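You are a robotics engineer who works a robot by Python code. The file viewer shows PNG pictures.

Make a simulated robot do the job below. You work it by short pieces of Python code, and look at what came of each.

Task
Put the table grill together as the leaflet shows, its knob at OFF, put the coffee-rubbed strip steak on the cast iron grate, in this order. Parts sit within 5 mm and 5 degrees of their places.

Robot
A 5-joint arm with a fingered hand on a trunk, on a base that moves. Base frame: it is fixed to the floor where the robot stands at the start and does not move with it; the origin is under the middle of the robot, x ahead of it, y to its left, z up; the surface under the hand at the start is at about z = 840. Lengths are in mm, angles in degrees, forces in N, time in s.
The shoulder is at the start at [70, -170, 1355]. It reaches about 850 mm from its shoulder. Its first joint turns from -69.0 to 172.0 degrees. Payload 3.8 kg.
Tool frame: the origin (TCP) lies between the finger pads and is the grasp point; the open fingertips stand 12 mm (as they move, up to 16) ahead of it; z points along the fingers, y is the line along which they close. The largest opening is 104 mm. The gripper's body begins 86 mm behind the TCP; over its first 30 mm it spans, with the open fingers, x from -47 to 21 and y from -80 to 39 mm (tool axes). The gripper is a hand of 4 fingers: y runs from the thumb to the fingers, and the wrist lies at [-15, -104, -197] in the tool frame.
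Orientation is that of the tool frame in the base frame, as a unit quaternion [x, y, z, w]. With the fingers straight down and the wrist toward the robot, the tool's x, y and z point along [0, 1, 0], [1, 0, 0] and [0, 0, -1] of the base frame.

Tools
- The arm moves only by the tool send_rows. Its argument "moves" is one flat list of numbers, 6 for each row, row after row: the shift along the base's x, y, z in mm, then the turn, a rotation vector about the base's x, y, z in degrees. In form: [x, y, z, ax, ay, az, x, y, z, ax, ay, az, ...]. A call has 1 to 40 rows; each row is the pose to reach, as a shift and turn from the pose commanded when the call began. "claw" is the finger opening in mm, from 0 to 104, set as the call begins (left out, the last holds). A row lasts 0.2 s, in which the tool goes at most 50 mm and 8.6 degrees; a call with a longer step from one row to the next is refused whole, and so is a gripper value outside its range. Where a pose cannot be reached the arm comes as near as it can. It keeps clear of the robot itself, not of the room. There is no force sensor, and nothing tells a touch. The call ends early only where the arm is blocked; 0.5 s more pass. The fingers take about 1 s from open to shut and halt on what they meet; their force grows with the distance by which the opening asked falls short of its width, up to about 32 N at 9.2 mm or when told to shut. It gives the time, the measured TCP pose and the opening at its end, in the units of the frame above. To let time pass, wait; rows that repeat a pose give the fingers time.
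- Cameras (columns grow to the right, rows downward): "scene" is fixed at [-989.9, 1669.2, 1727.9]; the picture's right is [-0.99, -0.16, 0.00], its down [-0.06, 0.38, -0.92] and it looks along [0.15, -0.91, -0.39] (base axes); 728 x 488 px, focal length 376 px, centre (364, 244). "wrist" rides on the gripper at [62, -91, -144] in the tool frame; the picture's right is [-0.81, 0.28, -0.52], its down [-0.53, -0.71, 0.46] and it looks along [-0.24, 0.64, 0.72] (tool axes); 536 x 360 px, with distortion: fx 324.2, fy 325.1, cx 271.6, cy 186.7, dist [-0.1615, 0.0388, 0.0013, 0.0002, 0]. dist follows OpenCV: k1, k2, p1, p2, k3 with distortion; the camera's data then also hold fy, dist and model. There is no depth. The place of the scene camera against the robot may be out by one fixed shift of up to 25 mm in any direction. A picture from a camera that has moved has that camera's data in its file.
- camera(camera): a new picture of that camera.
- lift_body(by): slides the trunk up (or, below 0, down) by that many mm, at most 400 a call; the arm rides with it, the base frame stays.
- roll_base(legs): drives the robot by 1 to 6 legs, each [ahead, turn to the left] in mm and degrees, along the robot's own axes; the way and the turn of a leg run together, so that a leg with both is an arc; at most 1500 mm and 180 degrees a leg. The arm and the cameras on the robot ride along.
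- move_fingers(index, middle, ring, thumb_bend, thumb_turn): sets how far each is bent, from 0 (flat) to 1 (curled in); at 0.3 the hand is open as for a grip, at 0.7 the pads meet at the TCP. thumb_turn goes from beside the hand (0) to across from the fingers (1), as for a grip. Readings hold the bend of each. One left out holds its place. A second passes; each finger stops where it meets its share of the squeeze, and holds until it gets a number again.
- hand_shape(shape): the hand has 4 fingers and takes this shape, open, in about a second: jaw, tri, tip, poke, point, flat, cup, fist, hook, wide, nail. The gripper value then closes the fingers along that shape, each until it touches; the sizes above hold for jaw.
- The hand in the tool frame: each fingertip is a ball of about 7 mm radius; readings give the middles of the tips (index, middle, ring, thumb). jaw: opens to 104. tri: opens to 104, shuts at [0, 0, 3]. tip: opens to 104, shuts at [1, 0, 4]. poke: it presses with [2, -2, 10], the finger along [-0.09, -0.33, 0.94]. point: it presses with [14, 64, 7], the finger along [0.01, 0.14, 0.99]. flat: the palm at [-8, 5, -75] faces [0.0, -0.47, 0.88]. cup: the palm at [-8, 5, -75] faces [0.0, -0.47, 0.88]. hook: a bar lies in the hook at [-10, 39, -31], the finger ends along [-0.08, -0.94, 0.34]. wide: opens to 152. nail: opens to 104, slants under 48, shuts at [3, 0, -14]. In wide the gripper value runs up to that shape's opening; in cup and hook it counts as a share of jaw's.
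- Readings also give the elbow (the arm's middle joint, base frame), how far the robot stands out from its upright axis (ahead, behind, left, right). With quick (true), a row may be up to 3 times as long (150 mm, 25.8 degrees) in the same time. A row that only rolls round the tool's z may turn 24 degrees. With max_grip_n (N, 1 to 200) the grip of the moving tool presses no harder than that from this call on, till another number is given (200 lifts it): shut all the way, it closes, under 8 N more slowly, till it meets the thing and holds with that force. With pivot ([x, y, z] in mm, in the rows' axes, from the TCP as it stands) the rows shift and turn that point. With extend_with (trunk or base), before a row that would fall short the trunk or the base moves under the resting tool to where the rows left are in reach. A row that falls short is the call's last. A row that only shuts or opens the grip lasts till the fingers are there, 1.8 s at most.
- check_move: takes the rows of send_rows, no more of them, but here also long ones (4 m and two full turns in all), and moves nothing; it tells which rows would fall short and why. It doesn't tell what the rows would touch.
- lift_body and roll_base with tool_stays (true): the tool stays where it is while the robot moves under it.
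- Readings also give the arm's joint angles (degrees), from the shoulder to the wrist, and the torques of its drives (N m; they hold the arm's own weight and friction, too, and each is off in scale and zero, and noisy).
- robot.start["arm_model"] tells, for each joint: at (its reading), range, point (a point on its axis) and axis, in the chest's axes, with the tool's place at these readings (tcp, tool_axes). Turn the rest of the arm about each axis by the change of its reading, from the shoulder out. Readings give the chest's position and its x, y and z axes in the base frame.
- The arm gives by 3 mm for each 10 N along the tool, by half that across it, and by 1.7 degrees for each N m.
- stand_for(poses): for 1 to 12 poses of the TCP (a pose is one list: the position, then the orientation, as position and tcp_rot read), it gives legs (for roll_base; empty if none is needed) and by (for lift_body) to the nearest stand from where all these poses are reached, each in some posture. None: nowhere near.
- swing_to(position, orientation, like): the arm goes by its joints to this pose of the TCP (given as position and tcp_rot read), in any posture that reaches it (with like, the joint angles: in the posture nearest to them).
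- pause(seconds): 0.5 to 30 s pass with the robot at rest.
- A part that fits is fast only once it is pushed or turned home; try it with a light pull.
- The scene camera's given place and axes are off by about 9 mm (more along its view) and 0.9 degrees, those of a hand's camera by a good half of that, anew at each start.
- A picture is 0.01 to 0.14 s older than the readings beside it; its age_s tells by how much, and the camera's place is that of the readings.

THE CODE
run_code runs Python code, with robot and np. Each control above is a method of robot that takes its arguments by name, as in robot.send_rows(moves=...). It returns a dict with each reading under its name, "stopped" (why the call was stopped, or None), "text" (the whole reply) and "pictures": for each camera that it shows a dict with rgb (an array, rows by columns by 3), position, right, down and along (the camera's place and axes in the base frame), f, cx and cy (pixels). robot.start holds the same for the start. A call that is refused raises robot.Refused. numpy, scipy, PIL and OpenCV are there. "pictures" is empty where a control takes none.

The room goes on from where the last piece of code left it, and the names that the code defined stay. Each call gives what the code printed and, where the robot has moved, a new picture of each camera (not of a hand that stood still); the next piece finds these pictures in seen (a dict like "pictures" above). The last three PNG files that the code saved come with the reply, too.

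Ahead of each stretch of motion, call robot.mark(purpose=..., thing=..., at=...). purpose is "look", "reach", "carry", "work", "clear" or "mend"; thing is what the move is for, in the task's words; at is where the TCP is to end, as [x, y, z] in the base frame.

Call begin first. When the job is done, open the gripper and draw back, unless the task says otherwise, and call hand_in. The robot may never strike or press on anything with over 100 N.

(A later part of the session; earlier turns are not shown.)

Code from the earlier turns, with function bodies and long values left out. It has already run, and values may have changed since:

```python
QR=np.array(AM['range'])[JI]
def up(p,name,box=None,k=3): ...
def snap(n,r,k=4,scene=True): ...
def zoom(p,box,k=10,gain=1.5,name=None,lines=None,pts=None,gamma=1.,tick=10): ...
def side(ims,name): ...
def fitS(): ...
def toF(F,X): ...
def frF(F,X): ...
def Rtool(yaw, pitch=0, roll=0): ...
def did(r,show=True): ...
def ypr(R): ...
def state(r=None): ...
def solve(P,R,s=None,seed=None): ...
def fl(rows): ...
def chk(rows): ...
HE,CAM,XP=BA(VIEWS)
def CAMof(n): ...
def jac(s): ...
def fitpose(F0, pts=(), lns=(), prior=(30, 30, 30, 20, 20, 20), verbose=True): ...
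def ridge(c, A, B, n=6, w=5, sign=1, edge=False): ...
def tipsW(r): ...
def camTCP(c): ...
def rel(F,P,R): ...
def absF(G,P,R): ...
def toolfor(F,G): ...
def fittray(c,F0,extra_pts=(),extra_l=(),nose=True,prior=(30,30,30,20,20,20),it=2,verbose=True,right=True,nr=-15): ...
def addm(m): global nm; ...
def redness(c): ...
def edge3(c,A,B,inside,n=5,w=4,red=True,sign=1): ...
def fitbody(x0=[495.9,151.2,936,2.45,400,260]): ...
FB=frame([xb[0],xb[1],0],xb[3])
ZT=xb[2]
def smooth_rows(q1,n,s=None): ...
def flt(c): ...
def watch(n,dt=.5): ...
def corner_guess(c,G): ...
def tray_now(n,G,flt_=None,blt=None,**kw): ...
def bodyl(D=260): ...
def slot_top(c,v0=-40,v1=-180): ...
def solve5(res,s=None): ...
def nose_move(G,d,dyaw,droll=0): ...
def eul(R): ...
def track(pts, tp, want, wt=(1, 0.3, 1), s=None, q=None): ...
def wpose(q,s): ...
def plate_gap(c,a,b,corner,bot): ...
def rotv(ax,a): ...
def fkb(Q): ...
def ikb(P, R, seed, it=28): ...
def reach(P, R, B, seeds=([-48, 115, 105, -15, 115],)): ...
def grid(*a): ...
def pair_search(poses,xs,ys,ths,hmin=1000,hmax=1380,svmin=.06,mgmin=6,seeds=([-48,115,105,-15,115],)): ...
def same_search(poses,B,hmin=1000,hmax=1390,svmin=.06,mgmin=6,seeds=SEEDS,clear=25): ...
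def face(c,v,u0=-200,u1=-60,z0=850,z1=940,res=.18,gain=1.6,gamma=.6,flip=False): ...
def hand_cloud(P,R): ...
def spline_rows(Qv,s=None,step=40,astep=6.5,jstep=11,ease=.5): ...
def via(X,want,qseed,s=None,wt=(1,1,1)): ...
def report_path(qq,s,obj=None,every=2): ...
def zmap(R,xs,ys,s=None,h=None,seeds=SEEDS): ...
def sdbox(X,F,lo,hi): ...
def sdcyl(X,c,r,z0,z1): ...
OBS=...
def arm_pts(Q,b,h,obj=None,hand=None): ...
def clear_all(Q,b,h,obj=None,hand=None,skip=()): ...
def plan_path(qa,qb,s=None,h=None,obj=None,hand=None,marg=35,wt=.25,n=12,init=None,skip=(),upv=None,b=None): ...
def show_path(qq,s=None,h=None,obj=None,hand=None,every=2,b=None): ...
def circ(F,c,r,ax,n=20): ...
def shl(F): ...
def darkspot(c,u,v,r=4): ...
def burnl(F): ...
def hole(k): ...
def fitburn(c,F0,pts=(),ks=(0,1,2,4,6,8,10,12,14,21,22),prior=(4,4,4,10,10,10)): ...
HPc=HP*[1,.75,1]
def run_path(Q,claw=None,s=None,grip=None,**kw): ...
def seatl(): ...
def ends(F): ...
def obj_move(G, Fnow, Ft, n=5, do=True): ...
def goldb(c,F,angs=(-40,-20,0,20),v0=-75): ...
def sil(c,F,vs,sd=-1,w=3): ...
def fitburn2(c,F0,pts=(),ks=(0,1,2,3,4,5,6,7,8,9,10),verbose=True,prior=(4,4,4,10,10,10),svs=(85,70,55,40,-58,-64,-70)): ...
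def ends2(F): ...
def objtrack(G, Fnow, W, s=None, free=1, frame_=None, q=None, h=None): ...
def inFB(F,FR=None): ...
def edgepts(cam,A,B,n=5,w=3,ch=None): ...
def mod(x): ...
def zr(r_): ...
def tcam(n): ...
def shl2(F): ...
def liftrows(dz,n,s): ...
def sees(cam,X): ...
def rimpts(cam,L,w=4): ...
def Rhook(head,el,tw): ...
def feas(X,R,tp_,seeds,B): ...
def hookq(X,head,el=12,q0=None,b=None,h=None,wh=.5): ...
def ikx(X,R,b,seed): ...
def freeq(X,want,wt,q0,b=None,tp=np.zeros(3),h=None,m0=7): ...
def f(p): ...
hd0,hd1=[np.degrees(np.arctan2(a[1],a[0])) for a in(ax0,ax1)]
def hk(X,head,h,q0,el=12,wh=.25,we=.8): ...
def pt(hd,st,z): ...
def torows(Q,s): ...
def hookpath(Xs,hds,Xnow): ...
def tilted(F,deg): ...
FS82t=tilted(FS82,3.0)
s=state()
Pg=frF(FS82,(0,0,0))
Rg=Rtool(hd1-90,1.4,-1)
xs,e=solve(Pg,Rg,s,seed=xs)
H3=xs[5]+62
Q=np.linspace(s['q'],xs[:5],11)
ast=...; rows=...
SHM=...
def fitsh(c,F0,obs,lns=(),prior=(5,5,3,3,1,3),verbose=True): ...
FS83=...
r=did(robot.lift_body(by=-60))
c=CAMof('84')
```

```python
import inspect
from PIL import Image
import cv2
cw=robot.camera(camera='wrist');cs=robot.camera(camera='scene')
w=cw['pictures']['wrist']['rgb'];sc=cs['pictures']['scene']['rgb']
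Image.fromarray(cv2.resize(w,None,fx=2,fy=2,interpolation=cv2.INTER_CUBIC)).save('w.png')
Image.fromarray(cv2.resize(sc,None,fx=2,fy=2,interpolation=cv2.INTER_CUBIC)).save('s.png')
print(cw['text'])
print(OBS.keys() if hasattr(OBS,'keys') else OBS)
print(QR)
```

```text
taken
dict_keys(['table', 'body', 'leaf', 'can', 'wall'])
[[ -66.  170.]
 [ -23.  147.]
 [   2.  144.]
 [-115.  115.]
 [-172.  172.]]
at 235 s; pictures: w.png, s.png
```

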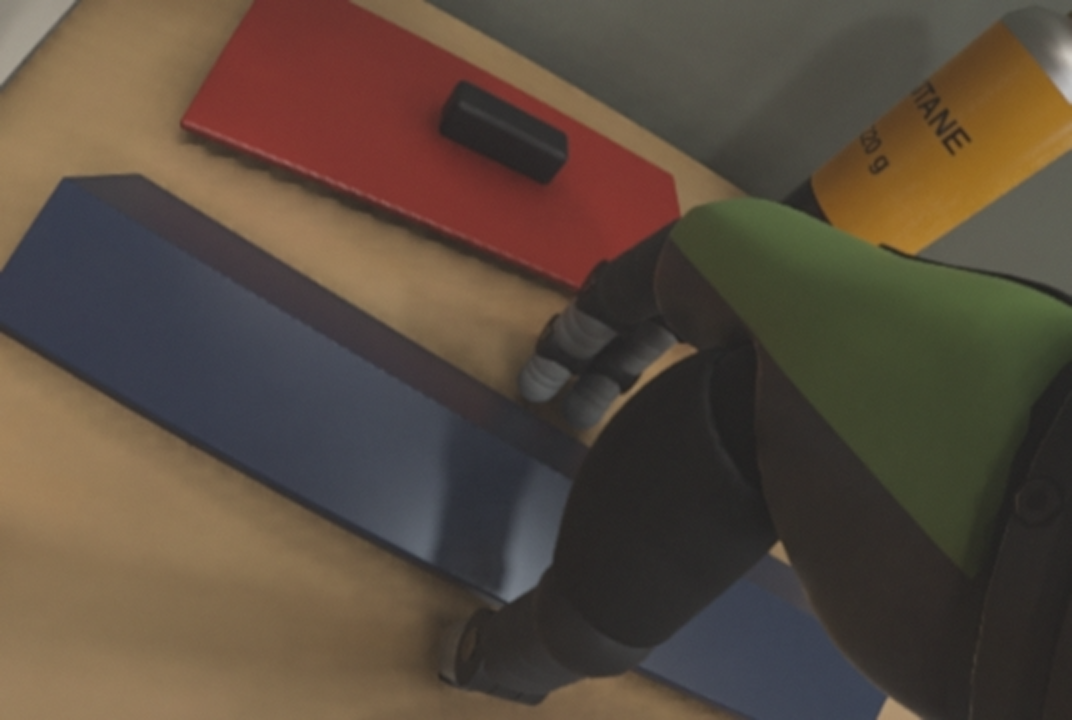

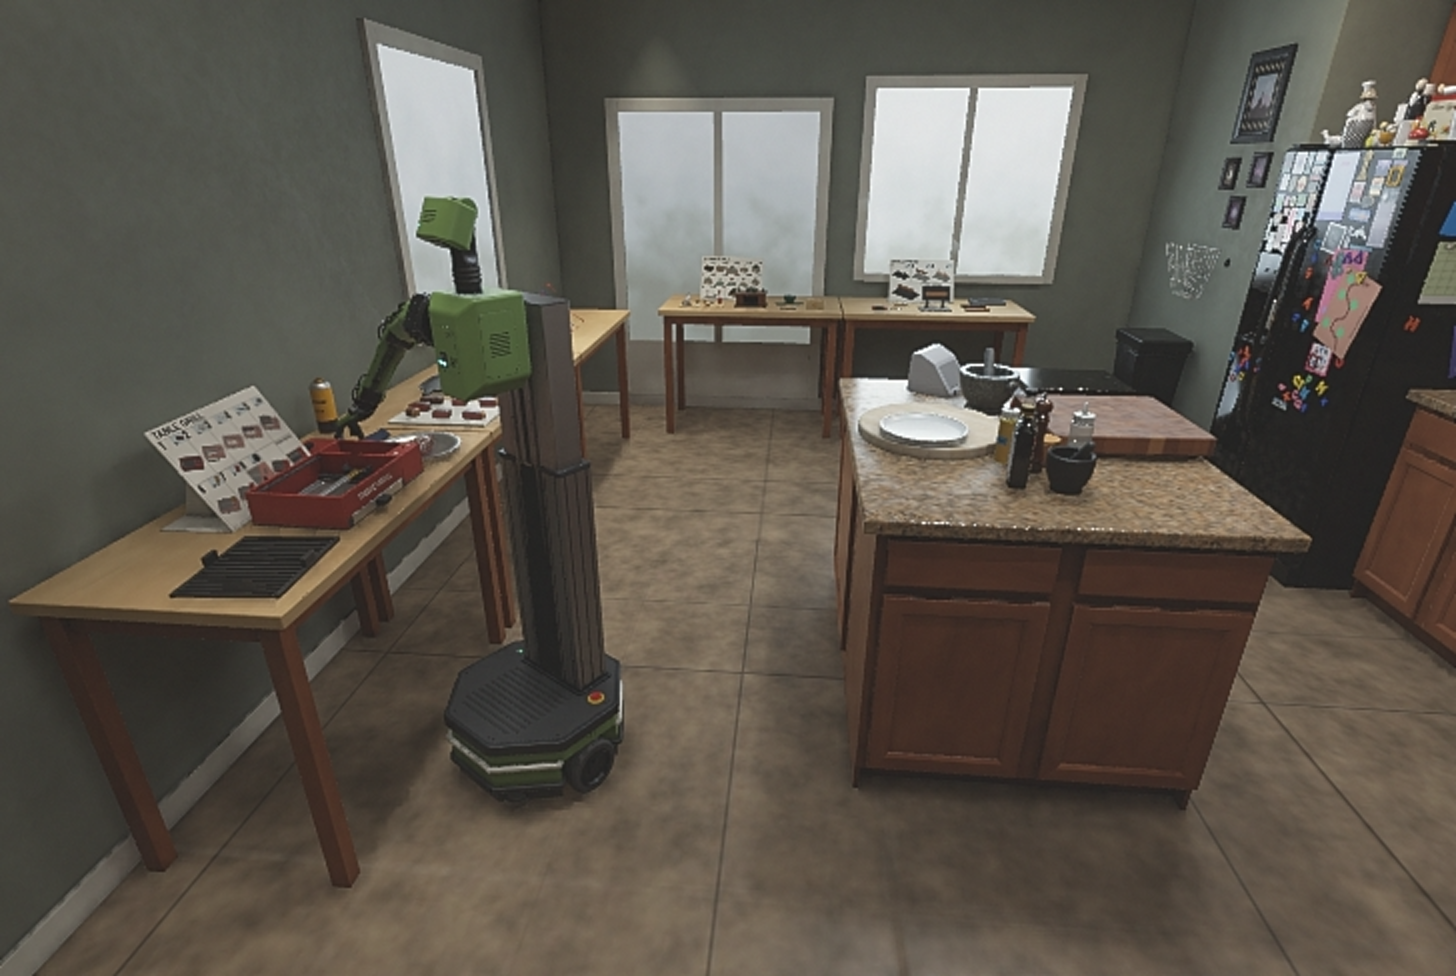

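```python
robot.mark(purpose='reach',thing='heat shield',at=[579.5,-400.9,850.5])
r=did(robot.lift_body(by=-2.5));zr(r)
print(toF(FS83,tipsW(r)))
```

```text
None t 235.5 P [578.8, -401.6, 852.9] w 70.1 q [-60.9, 68.8, 50.7, -0.1, 131.7] base [-119.8, -61.6, 60.2] h 1343.6 ypr [-12.7, 1.3, -0.6]
q [-60.9  68.8  50.7  -0.1 131.7] h 1343.6 z 852.9 fk z-h -491.6 torq [-4.48  7.96 -1.18 -0.05 -0.01] tips [[8.0, 41.8, 3.8], [-9.4, 41.5, 4.4], [-24.7, -6.7, -54.6], [0.1, -43.7, 2.7]] 70.1
[[ 41.29   5.92   4.69]
 [ 40.97 -11.44   3.29]
 [ -8.71 -29.24  60.34]
 [-44.23  -1.74   3.34]]
at 236 s; pictures: scene, wrist
```

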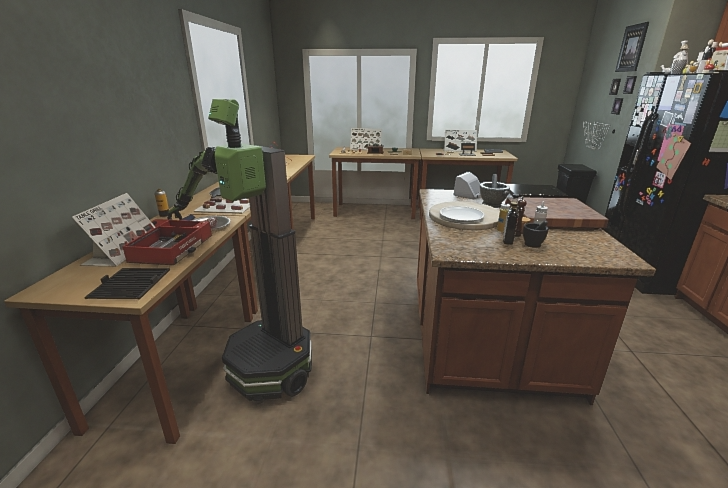

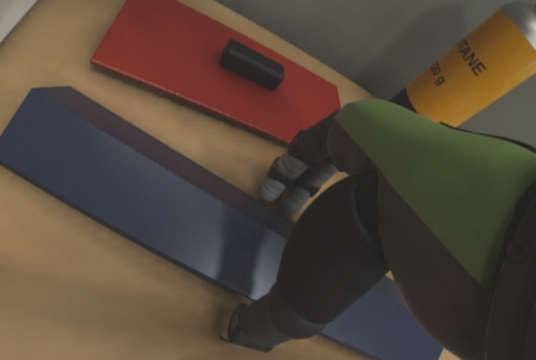

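```python
r=did(robot.send_rows(moves=[0,0,0,0,0,0]*3,claw=0,max_grip_n=12));zr(r)
snap('85',r,scene=False);c=CAMof('85');up(c,'a.png',k=2)
print(toF(FS83,tipsW(r)))
```

```text
None t 237.4 P [578.1, -399.6, 851.0] w 50.8 q [-61.0, 68.8, 50.9, 0.0, 131.8] base [-119.8, -61.6, 60.2] h 1343.1 ypr [-12.7, 1.1, -0.4]
q [-61.   68.8  50.9   0.  131.8] h 1343.1 z 851.0 fk z-h -492.4 torq [-3.84  8.76 -2.53 -0.58 -0.02] tips [[8.8, 27.4, 4.4], [-8.4, 29.3, 3.4], [-24.5, -7.1, -61.7], [0.2, -39.4, 3.1]] 50.8
[[ 25.79   8.71   1.91]
 [ 27.63  -8.53   2.13]
 [-10.2  -27.61  65.59]
 [-41.04   0.27   1.37]]
at 237 s; pictures: scene, wrist, a.png
```

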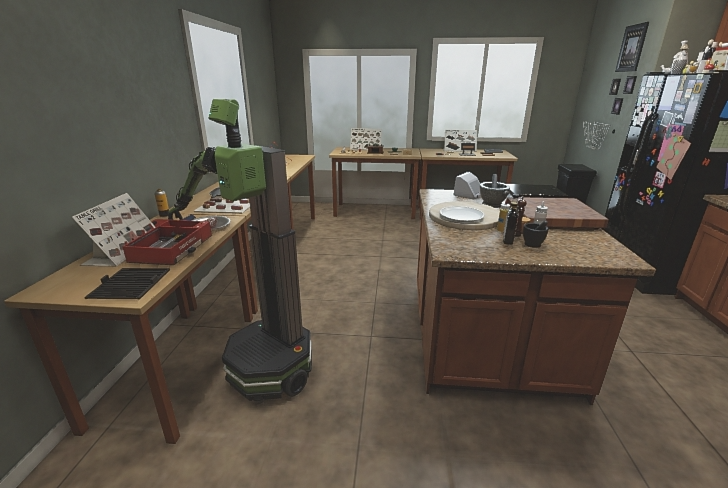

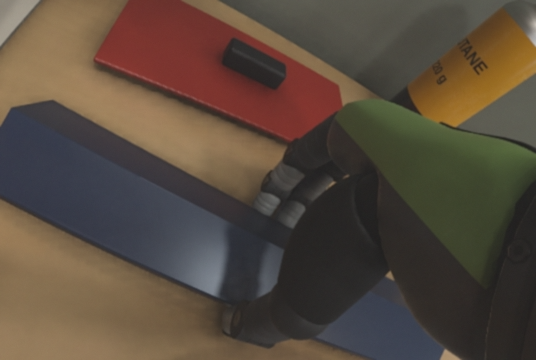

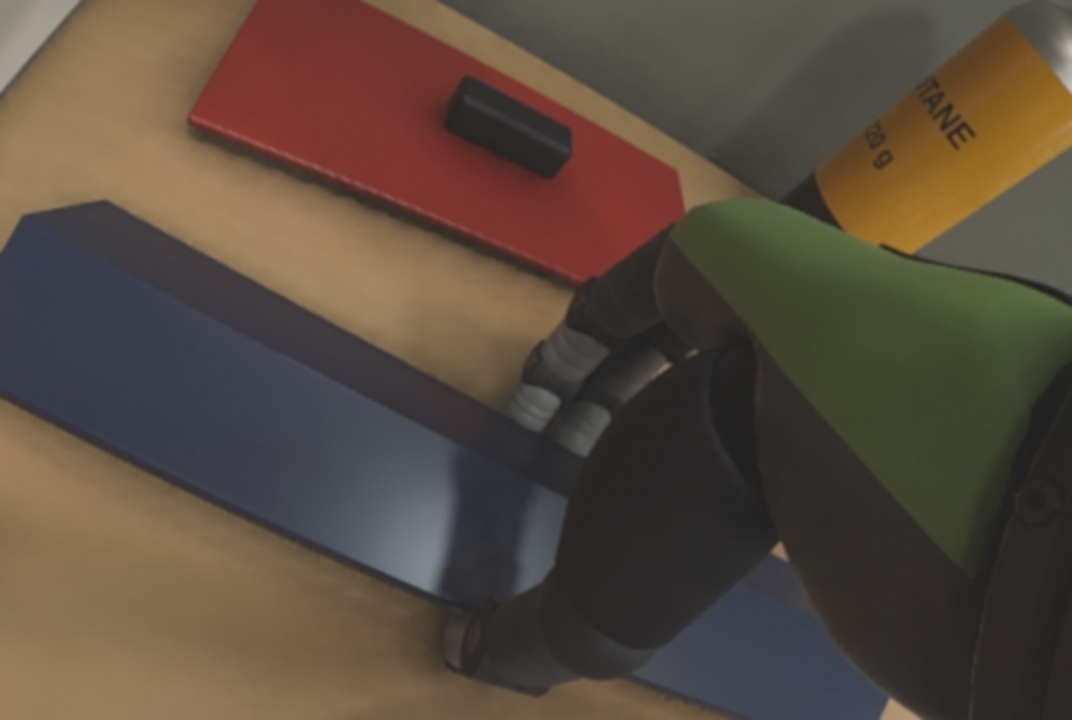

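```python
a=zoom(c,(0,85,90,215),k=7,gain=1.8);b=zoom(c,(190,170,320,345),k=5,gain=2.2,gamma=.8);side([a,b],'a.png')
a=zoom(c,(330,250,470,360),k=7,gain=2.,name='b.png')
```

```text
at 237 s; pictures: a.png, b.png
```

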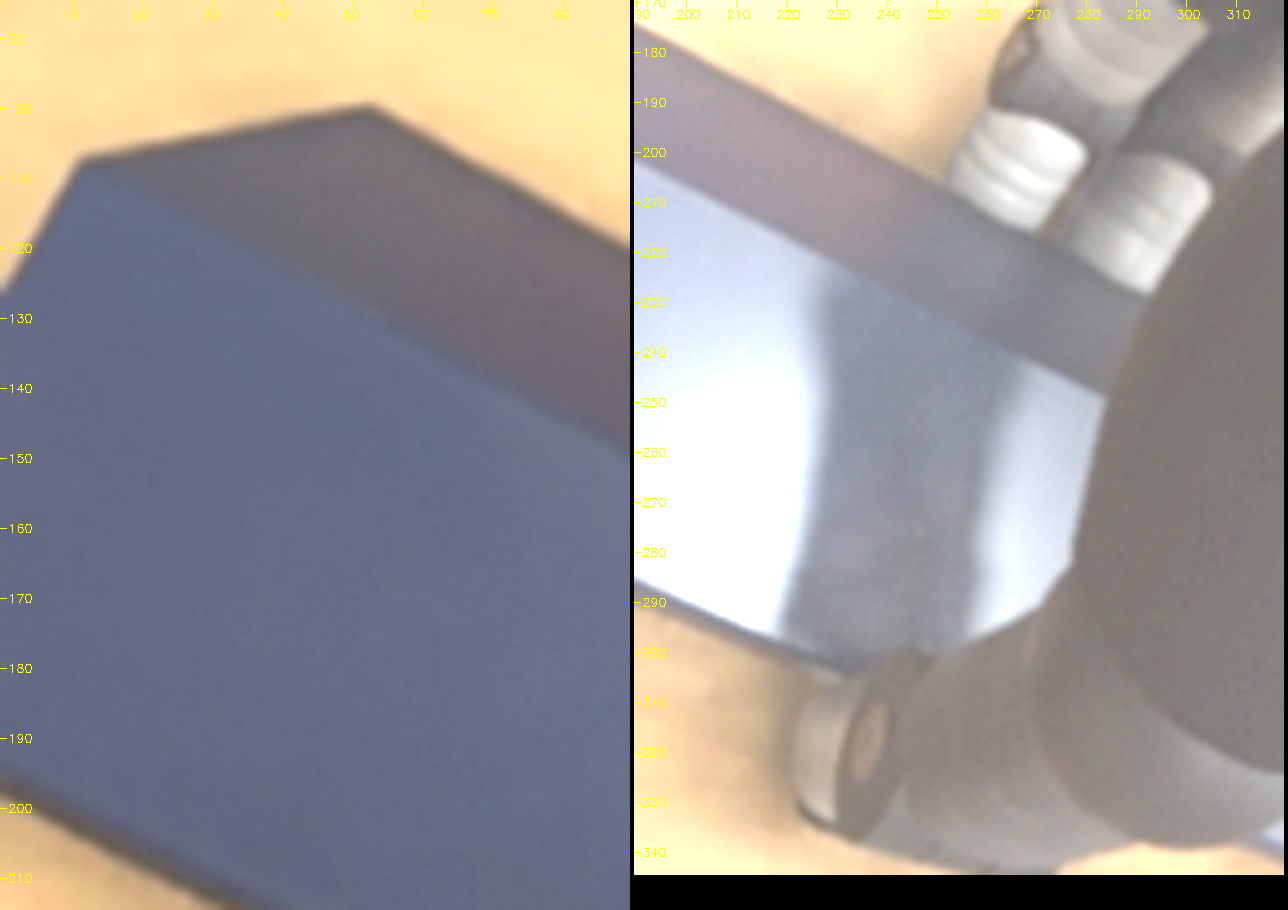

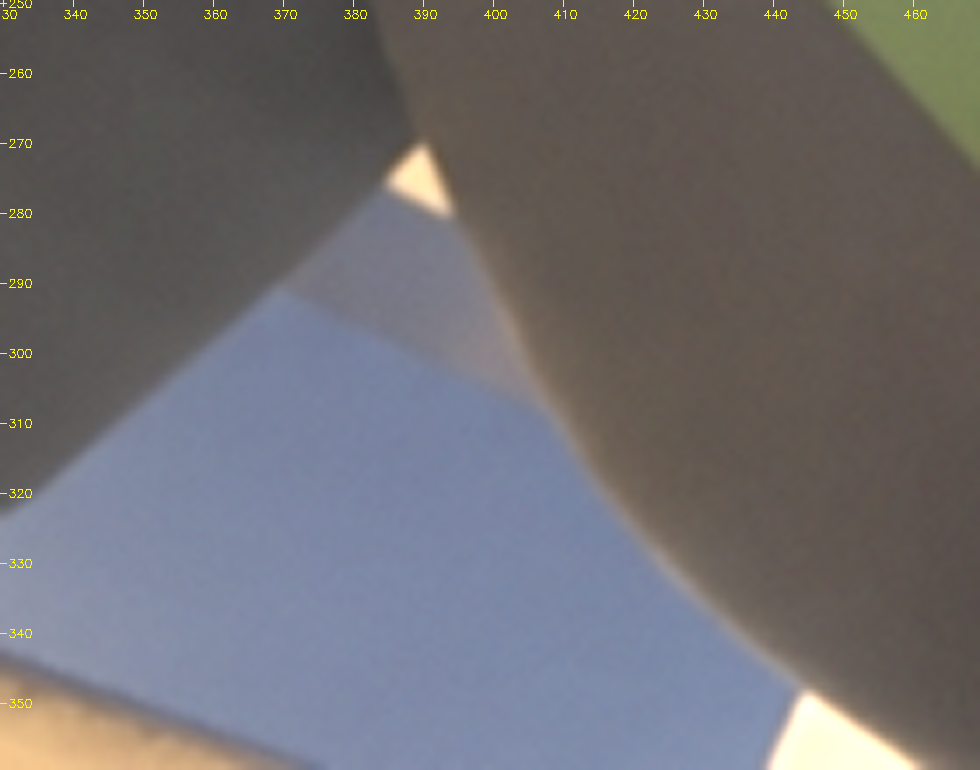

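```python
def shfit(c,F0,pts=(),ridge=(),back=(),front0=(),front5=(),rendF=(),lendF=(),prior=(8,8,8,6,10,6)):
    L=[]
    for u,v in ridge: L.append((c,SHM['LR'],SHM['RR'],u,v,.7))
    for u,v in back: L.append((c,SHM['LB'],SHM['RB'],u,v,.7))
    for u,v in front0: L.append((c,(-28.7,137.5,0),(-28.7,-137.5,0),u,v,.9))
    for u,v in front5: L.append((c,SHM['LF'],SHM['RF'],u,v,.9))
    for u,v in rendF: L.append((c,SHM['RR'],SHM['RF'],u,v,.7))
    for u,v in lendF: L.append((c,SHM['LR'],SHM['LF'],u,v,.7))
    return fitsh(c,F0,pts,L,prior=prior)
FS85=shfit(c,FS83,pts=[('LR',11,107.2),('LB',53,99.4)],ridge=[(190,201.5),(283,249),(370,290.7),(405,308)],back=[(190,174.5),(252,208),(292,228.5),(385,276.3),(393.5,280.5)],front0=[(190,288),(232,305),(330,344.5),(0,198)],rendF=[(444.3,348.5),(439.3,359)],lendF=[(0,126.5)])
print(toF(FS85,tipsW(r)))
zoom(c,(0,0,536,360),k=2,gain=1.4,name='a.png',lines=shl2(FS85),pts=tipsW(r),tick=50);
```

```text
pose [ 570.9  -398.69  845.  ] ypr [-9.0, -0.4, -2.9] res [ 0.85 -0.37 -1.05  0.72 -0.42  0.41 -0.21  0.69  0.17  1.03  0.48  0.21  0.04 -0.89 -1.85 -1.09  1.03 -0.38 -0.15  0.11] sd [0.48 0.84 0.59 0.52 0.45 0.35]
[[ 35.23   7.08   2.66]
 [ 35.99 -10.24   2.97]
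 [ -3.03 -26.57  66.47]
 [-32.     2.84   2.06]]
at 237 s; pictures: a.png
```

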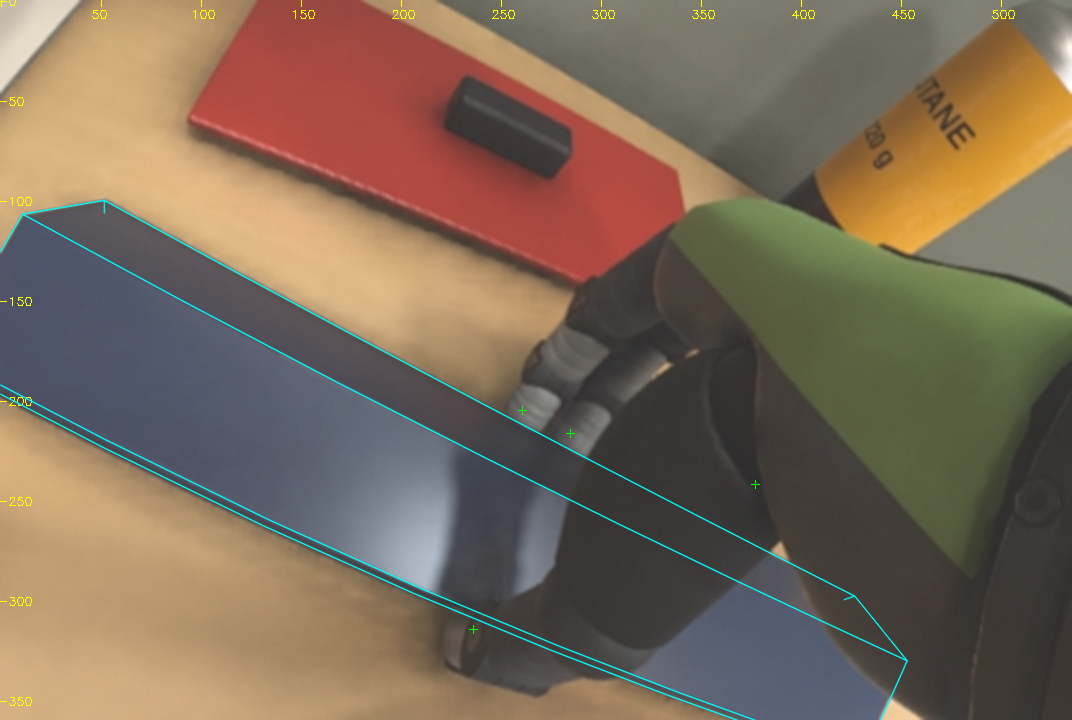

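```python
robot.mark(purpose='carry',thing='heat shield',at=[370,-2,906])
s=state();rows=liftrows(24,4,s);print(rows);chk(rows)
r=did(robot.send_rows(moves=fl(rows)));zr(r)
snap('86',r,scene=False);c=CAMof('86');up(c,'a.png',k=2)
```

```text
[[ 0.   -0.    6.    0.25  1.14 -0.  ]
 [ 0.   -0.   12.    1.51  2.7   0.57]
 [ 0.01 -0.   17.99  3.65  4.25  1.57]
 [ 0.01 -0.01 23.99  5.42  5.48  2.29]]
every row is in reach
None t 238.7 P [580.5, -401.8, 873.3] w 49.8 q [-64.3, 71.5, 45.0, 14.3, 136.3] base [-119.8, -61.6, 60.2] h 1343.9 ypr [-10.0, -4.9, 3.6]
q [-64.3  71.5  45.   14.3 136.3] h 1343.9 z 873.3 fk z-h -469.4 torq [-3.48  8.8  -3.5  -0.51  0.03] tips [[8.9, 27.8, 4.2], [-8.4, 29.3, 3.4], [-25.0, -4.5, -66.0], [0.4, -38.5, 2.9]] 49.8
at 239 s; pictures: scene, wrist, a.png
```

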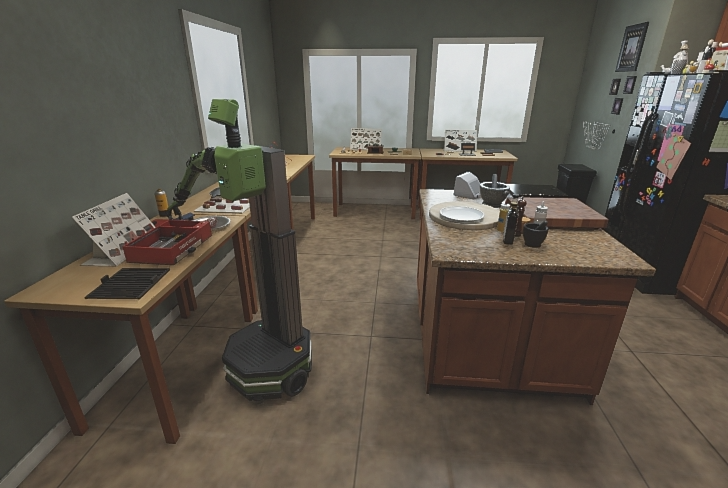

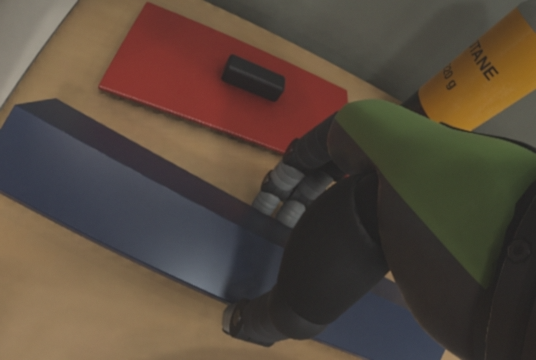

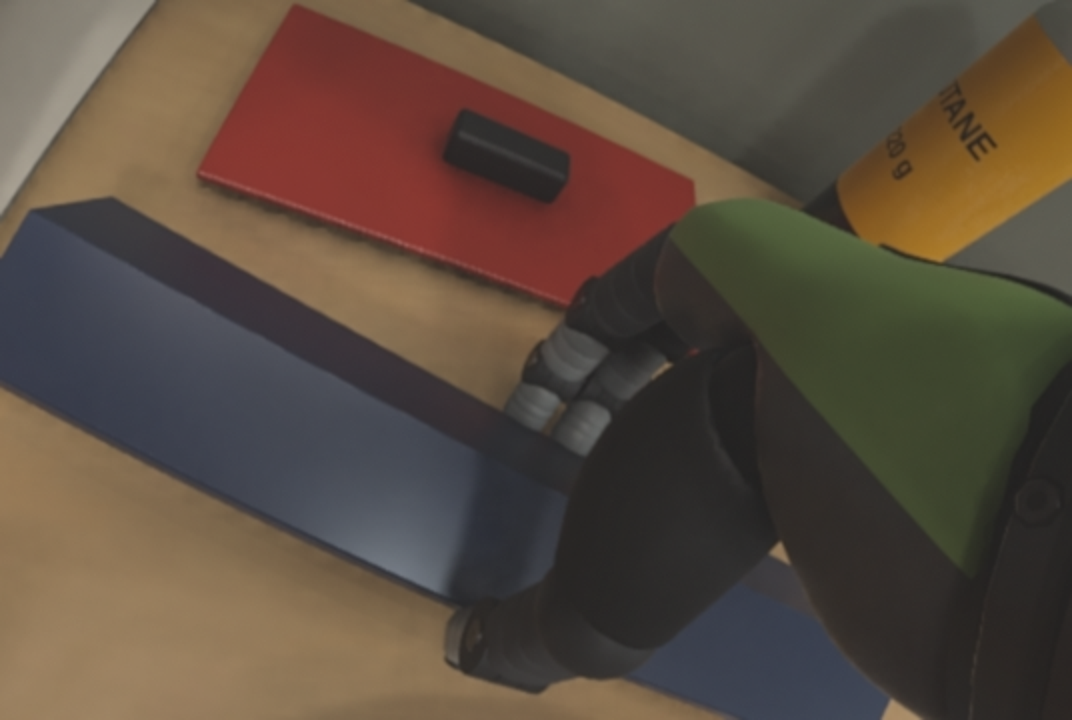

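```python
a=zoom(c,(0,85,90,215),k=7,gain=1.8);b=zoom(c,(190,170,320,345),k=5,gain=2.2,gamma=.8);side([a,b],'a.png')
a=zoom(c,(310,250,470,360),k=7,gain=2.,name='b.png')
```

```text
at 239 s; pictures: a.png, b.png
```

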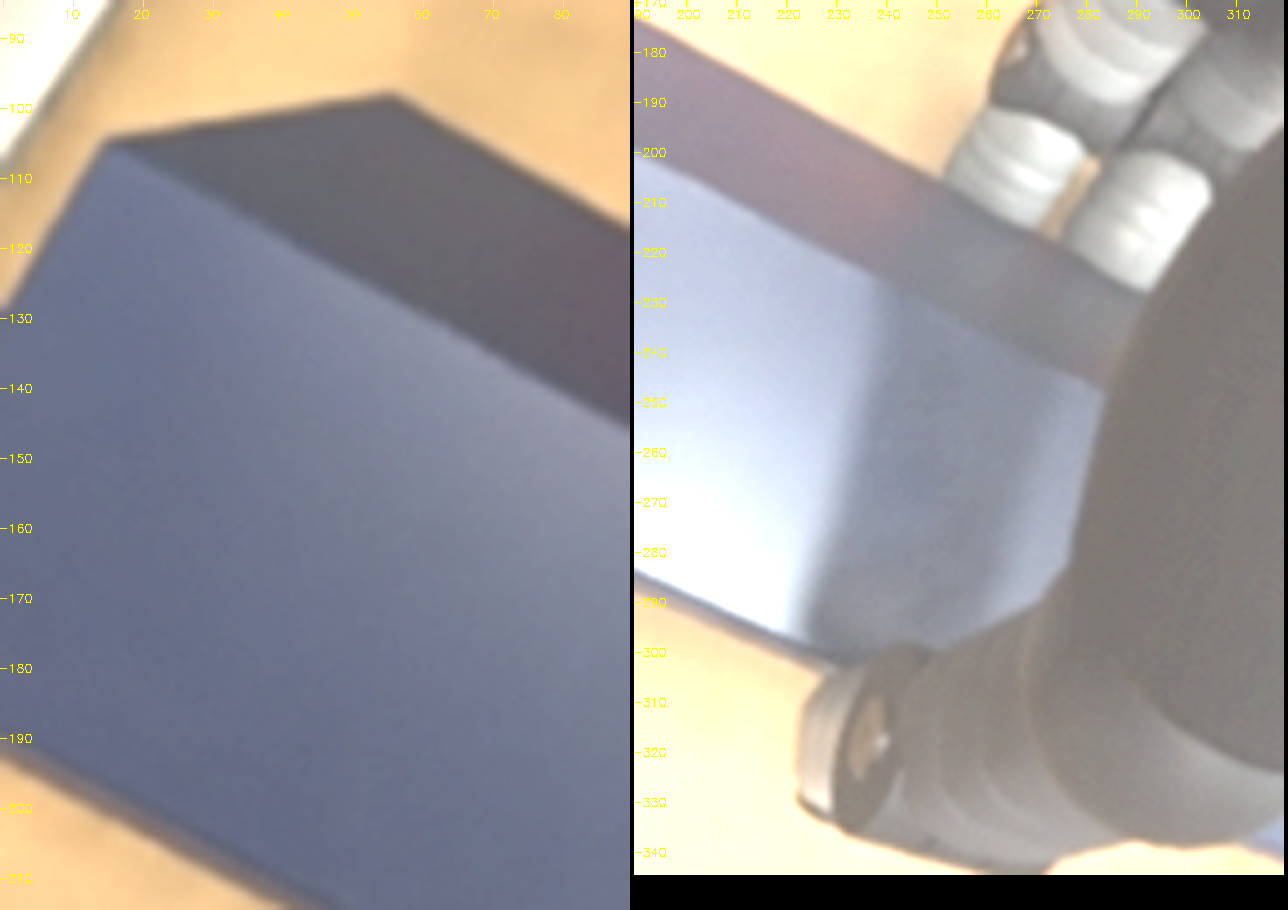

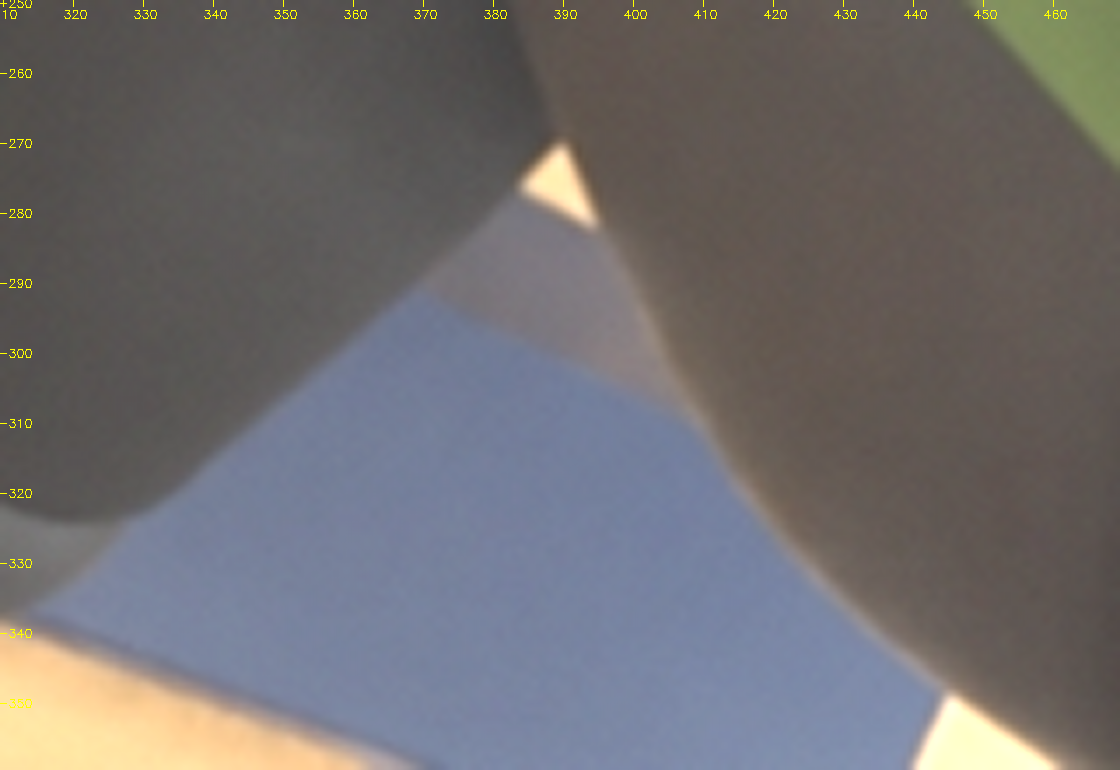

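```python
P85,R85=camTCP(CAM['85']);G85=rel(FS85,P85,R85)
Pc,Rc=camTCP(c)
FS86=shfit(c,absF(G85,Pc,Rc),pts=[('LR',14.8,104.3),('LB',55.8,97.7)],ridge=[(190,200.3),(283,248),(370,291),(406,309)],back=[(190,173.3),(252,207.3),(292,228.5),(384,276.6),(394.5,282.2)],front0=[(190,286.3),(228,303.5),(315,339.7),(362,358.5),(0,192.8)],rendF=[(445,348.6),(440.2,359)],lendF=[(0,128.5)])
GS=rel(FS86,Pc,Rc);print(GS[0],ypr(GS[1].T),toF(FS86,np.array(r['fingertips'])@Rc.T+Pc))
FSt=(frF(FB,(-129.4,-146.6,896)),FB[1])
Pt,Rt=toolfor(FSt,GS);print(Pt,ypr(Rt))
s=state();xs,e=solve(Pt,Rt,s,seed=np.array([-33.8,48.5,128.3,-83,89.8,1353]));print(xs,e)
shp=np.array([(u,v,z) for v in np.linspace(-138,138,7) for u,z in((-29,0),(29,0),(0,25))])
objS=frF(GS,shp)
Q,cost=plan_path(s['q'],xs[:5],s,h=1460,hand=HPc,obj=objS,wt=.25);print(cost);show_path(Q,s,h=1460,obj=objS,hand=HPc,every=1)
```

```text
pose [ 573.87 -399.95  867.52] ypr [-7.0, -6.3, 1.5] res [ 0.22 -0.1  -0.86  0.96  0.68  0.11 -0.42  0.14  0.41  0.89  0.56 -0.16 -0.04 -0.98 -0.72 -0.62  0.1   0.62 -0.19 -0.14  0.27] sd [0.39 0.84 0.52 0.5  0.44 0.32]
[ 0.41 -5.86  5.4 ] [-3.1, 1.5, 2.4] [[ 34.01   6.62   2.43]
 [ 34.58 -10.75   2.54]
 [ -1.99 -28.32  70.28]
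 [-32.66   1.63   1.64]]
[376.86  -2.58 901.52] [-0.7, 1.5, 2.4]
[ -33.9    48.7   126.9   -81.56   93.88 1354.88] 3.55603877433752e-13
1037.084756081653
0 [-64.3  71.5  45.   14.3 136.3] [ 579.84 -401.21  990.58] [-10.08  -4.83   3.52] {'table': 108, 'body': 74, 'leaf': 45}
1 [-63.52  71.75  46.21  17.9  136.49] [ 572.72 -374.37  984.99] [-7.61 -7.74  7.22] {'table': 95, 'body': 70, 'leaf': 40}
2 [-62.99  72.44  48.08  21.27 136.65] [ 565.06 -343.17  981.26] [ -4.28 -10.67  10.97] {'table': 81, 'body': 63, 'leaf': 51}
3 [-62.76  73.97  51.22  23.84 136.69] [ 557.03 -303.8   979.45] [  0.32 -13.48  14.69] {'table': 70, 'body': 56, 'leaf': 58}
4 [-62.89  76.79  56.42  24.21 136.07] [ 548.65 -254.01  979.11] [  6.56 -15.57  17.53] {'table': 62, 'body': 46, 'leaf': 39}
5 [-63.36  81.47  64.41  19.72 134.42] [ 541.6  -193.96  979.27] [ 13.8  -15.78  17.68] {'table': 62, 'body': 33, 'leaf': 32}
6 [-63.65  86.96  75.89   5.91 132.67] [ 535.65 -132.63  976.6 ] [ 18.16 -12.64  13.23] {'table': 71, 'body': 31, 'leaf': 28}
7 [-61.12  88.59  88.7  -12.8  129.01] [522.36 -81.56 978.89] [19.29 -6.41  8.51] {'table': 86, 'body': 32, 'leaf': 32}
8 [-55.39  83.64  99.03 -29.47 122.14] [505.58 -53.01 986.75] [17.27  0.09  6.13] {'table': 103, 'body': 35, 'leaf': 53}
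9 [-49.46  75.56 107.71 -43.91 114.83] [479.07 -36.33 992.29] [13.09  3.83  5.27] {'table': 109, 'body': 38, 'leaf': 82}
10 [-44.05  66.77 115.12 -57.   107.56] [447.42 -23.69 997.09] [8.5  5.05 4.52] {'table': 114, 'body': 43, 'leaf': 113}
11 [-38.94  57.72 121.48 -69.4  100.6 ] [ 412.85  -12.6  1002.04] [3.76 4.19 3.64] {'table': 120, 'body': 49, 'leaf': 146}
12 [-33.9   48.7  126.9  -81.56  93.88] [ 376.19   -1.99 1007.82] [-0.73  1.52  2.27] {'table': 129, 'body': 58}
at 239 s; pictures: none, as the robot has not moved
```

```python
r=did(robot.lift_body(by=1470-s['h']));print(r['fingertips'])
s=state()
Q,cost=plan_path(s['q'],xs[:5],s,hand=HPc,obj=objS,wt=.3,init=Q);show_path(Q,s,obj=objS,hand=HPc,every=2)
assert r['width']>48
r=run_path(Q,s=s,astep=5,jstep=7,step=30) if 'step' in inspect.signature(spline_rows).parameters else None
snap('87',r);c=CAMof('87');up(c,'a.png',k=2)
```

```text
None t 240.7 P [580.4, -400.3, 998.1] w 49.8 q [-64.3, 71.4, 45.2, 14.2, 136.3] base [-119.8, -61.6, 60.2] h 1470.8 ypr [-10.1, -4.9, 3.6]
[[8.9, 27.8, 4.2], [-8.4, 29.3, 3.4], [-26.2, -3.8, -66.0], [-1.2, -39.1, 3.2]]
0 [-64.3  71.4  45.2  14.2 136.3] [ 579.66 -400.88 1000.24] [-10.12  -4.94   3.59] {'table': 117, 'body': 82, 'leaf': 48}
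2 [-63.86  75.2   56.26  15.42 133.07] [ 560.14 -297.26  980.5 ] [  2.09 -10.94   9.53] {'table': 84, 'body': 51, 'leaf': 51}
4 [-64.    81.23  68.55  11.4  129.53] [ 539.13 -198.1   977.14] [ 14.77 -13.08  12.17] {'table': 73, 'body': 34, 'leaf': 34}
6 [-62.85  86.4   83.6   -5.46 125.07] [ 520.95 -118.22  977.92] [21.72 -9.14  7.85] {'table': 86, 'body': 34, 'leaf': 32}
8 [-55.34  80.62  99.12 -28.1  115.71] [491.1  -64.41 985.03] [20.75 -1.15  4.66] {'table': 104, 'body': 36, 'leaf': 61}
10 [-45.14  66.04 114.17 -54.08 104.95] [440.78 -29.84 997.41] [11.29  3.64  3.7 ] {'table': 116, 'body': 45, 'leaf': 118}
12 [-33.9   48.7  126.9  -81.56  93.88] [ 377.29   -2.09 1018.62] [-0.73  1.52  2.27] {'table': 139, 'body': 68}
None t 245.9 P [376.5, -3.4, 1018.5] w 49.5 q [-34.2, 49.0, 126.9, -81.1, 94.3] base [-119.8, -61.6, 60.2] h 1470.8 ypr [-0.5, 1.4, 2.4]
23 rows; joint miss [-0.3   0.3   0.    0.46  0.42] tips [[8.9, 27.8, 4.2], [-8.4, 29.3, 3.4], [-26.2, -3.8, -66.0], [0.6, -38.5, 3.2]]
at 246 s; pictures: scene, wrist, a.png
```

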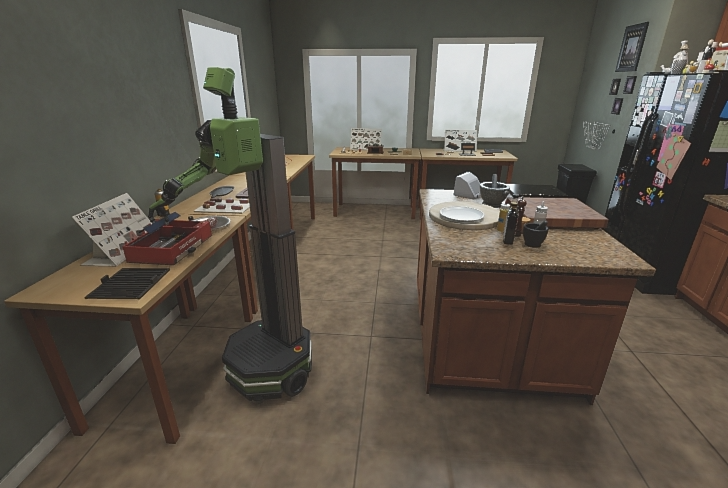

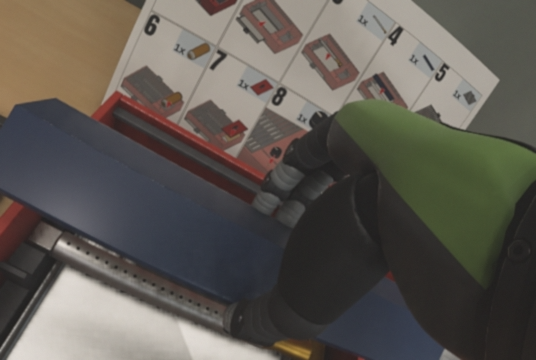

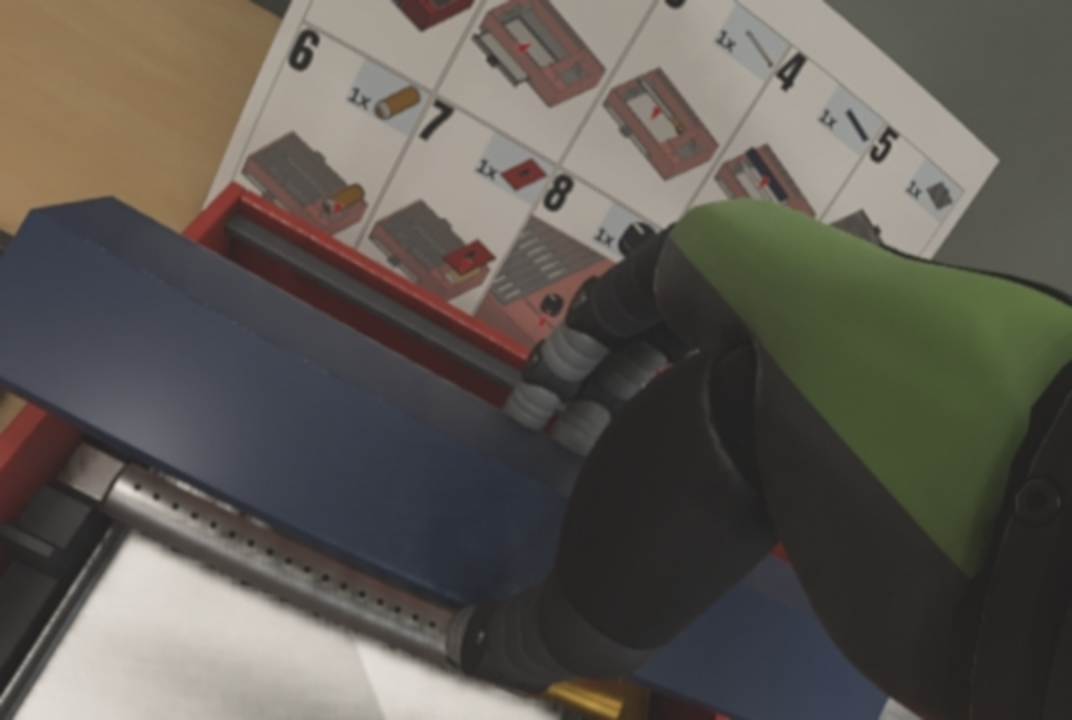

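```python
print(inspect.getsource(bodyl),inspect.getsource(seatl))
Pc,Rc=camTCP(c);Fn=absF(GS,Pc,Rc);print(inFB(Fn))
zoom(c,(0,0,536,360),k=2,gain=1.6,name='a.png',lines=shl2(Fn)+bodyl(FB)+seatl(FB),tick=50);
```

```text
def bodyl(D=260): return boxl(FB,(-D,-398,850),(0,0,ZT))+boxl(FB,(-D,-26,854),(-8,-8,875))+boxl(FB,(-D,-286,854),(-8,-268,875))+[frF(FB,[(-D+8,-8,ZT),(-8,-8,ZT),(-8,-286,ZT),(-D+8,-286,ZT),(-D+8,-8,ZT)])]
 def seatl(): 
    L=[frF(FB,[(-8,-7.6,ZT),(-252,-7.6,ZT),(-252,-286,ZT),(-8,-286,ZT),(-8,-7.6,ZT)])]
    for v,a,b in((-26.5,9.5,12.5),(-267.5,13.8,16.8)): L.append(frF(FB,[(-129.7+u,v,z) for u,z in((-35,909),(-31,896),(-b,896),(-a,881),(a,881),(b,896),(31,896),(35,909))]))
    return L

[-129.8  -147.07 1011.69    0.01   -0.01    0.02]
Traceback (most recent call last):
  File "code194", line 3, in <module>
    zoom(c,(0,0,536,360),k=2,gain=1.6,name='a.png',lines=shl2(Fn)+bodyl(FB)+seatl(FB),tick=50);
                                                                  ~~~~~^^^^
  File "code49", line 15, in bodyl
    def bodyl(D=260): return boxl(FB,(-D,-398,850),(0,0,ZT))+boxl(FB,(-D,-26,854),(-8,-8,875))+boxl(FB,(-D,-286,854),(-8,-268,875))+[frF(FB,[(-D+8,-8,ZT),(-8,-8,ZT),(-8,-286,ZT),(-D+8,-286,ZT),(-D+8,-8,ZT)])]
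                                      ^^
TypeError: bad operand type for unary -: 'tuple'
at 246 s; pictures: none, as the robot has not moved
```

```python
zoom(c,(0,0,536,360),k=2,gain=1.6,name='a.png',lines=shl2(Fn)+bodyl()+seatl(),tick=50);
```

```text
at 246 s; pictures: a.png
```

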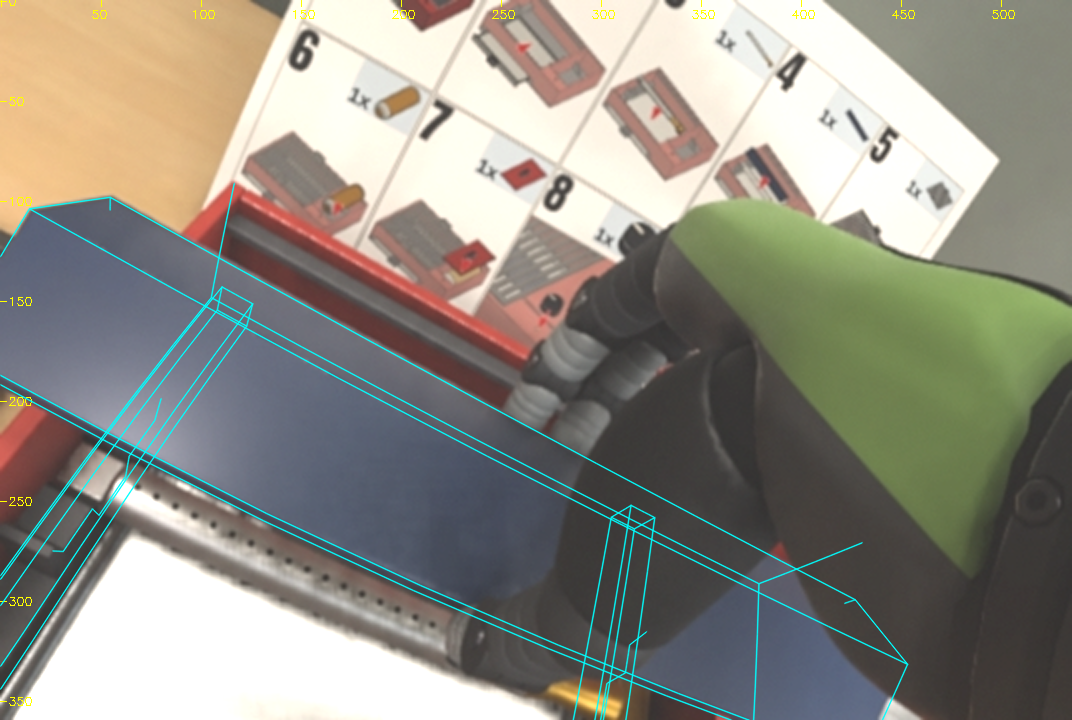

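```python
r=did(robot.lift_body(by=-65));print(r['fingertips'])
snap('88',r);c=CAMof('88');Pc,Rc=camTCP(c);Fn=absF(GS,Pc,Rc);print(inFB(Fn))
zoom(c,(0,0,536,360),k=2,gain=1.6,name='a.png',lines=shl2(Fn)+seatl()+[frF(FB,[(-260,0,939.5),(0,0,939.5),(0,-398,939.5)]),frF(FB,[(-252,-7.6,939.5),(-8,-7.6,939.5),(-8,-286,939.5),(-252,-286,939.5)])],tick=50);
a=zoom(c,(0,0,170,130),k=7,gain=1.8,name='b.png');print(ZT)
```

```text
None t 247.2 P [376.9, -3.5, 952.5] w 49.5 q [-34.1, 48.9, 126.9, -81.3, 94.1] base [-119.8, -61.6, 60.2] h 1405.1 ypr [-0.7, 1.5, 2.4]
[[8.9, 27.8, 4.2], [-8.4, 29.3, 3.4], [-26.2, -3.8, -66.0], [0.6, -38.5, 3.2]]
[-130.15 -146.9   946.34   -0.05   -0.13   -0.01]
938.9788545768118
at 247 s; pictures: scene, wrist, a.png, b.png
```

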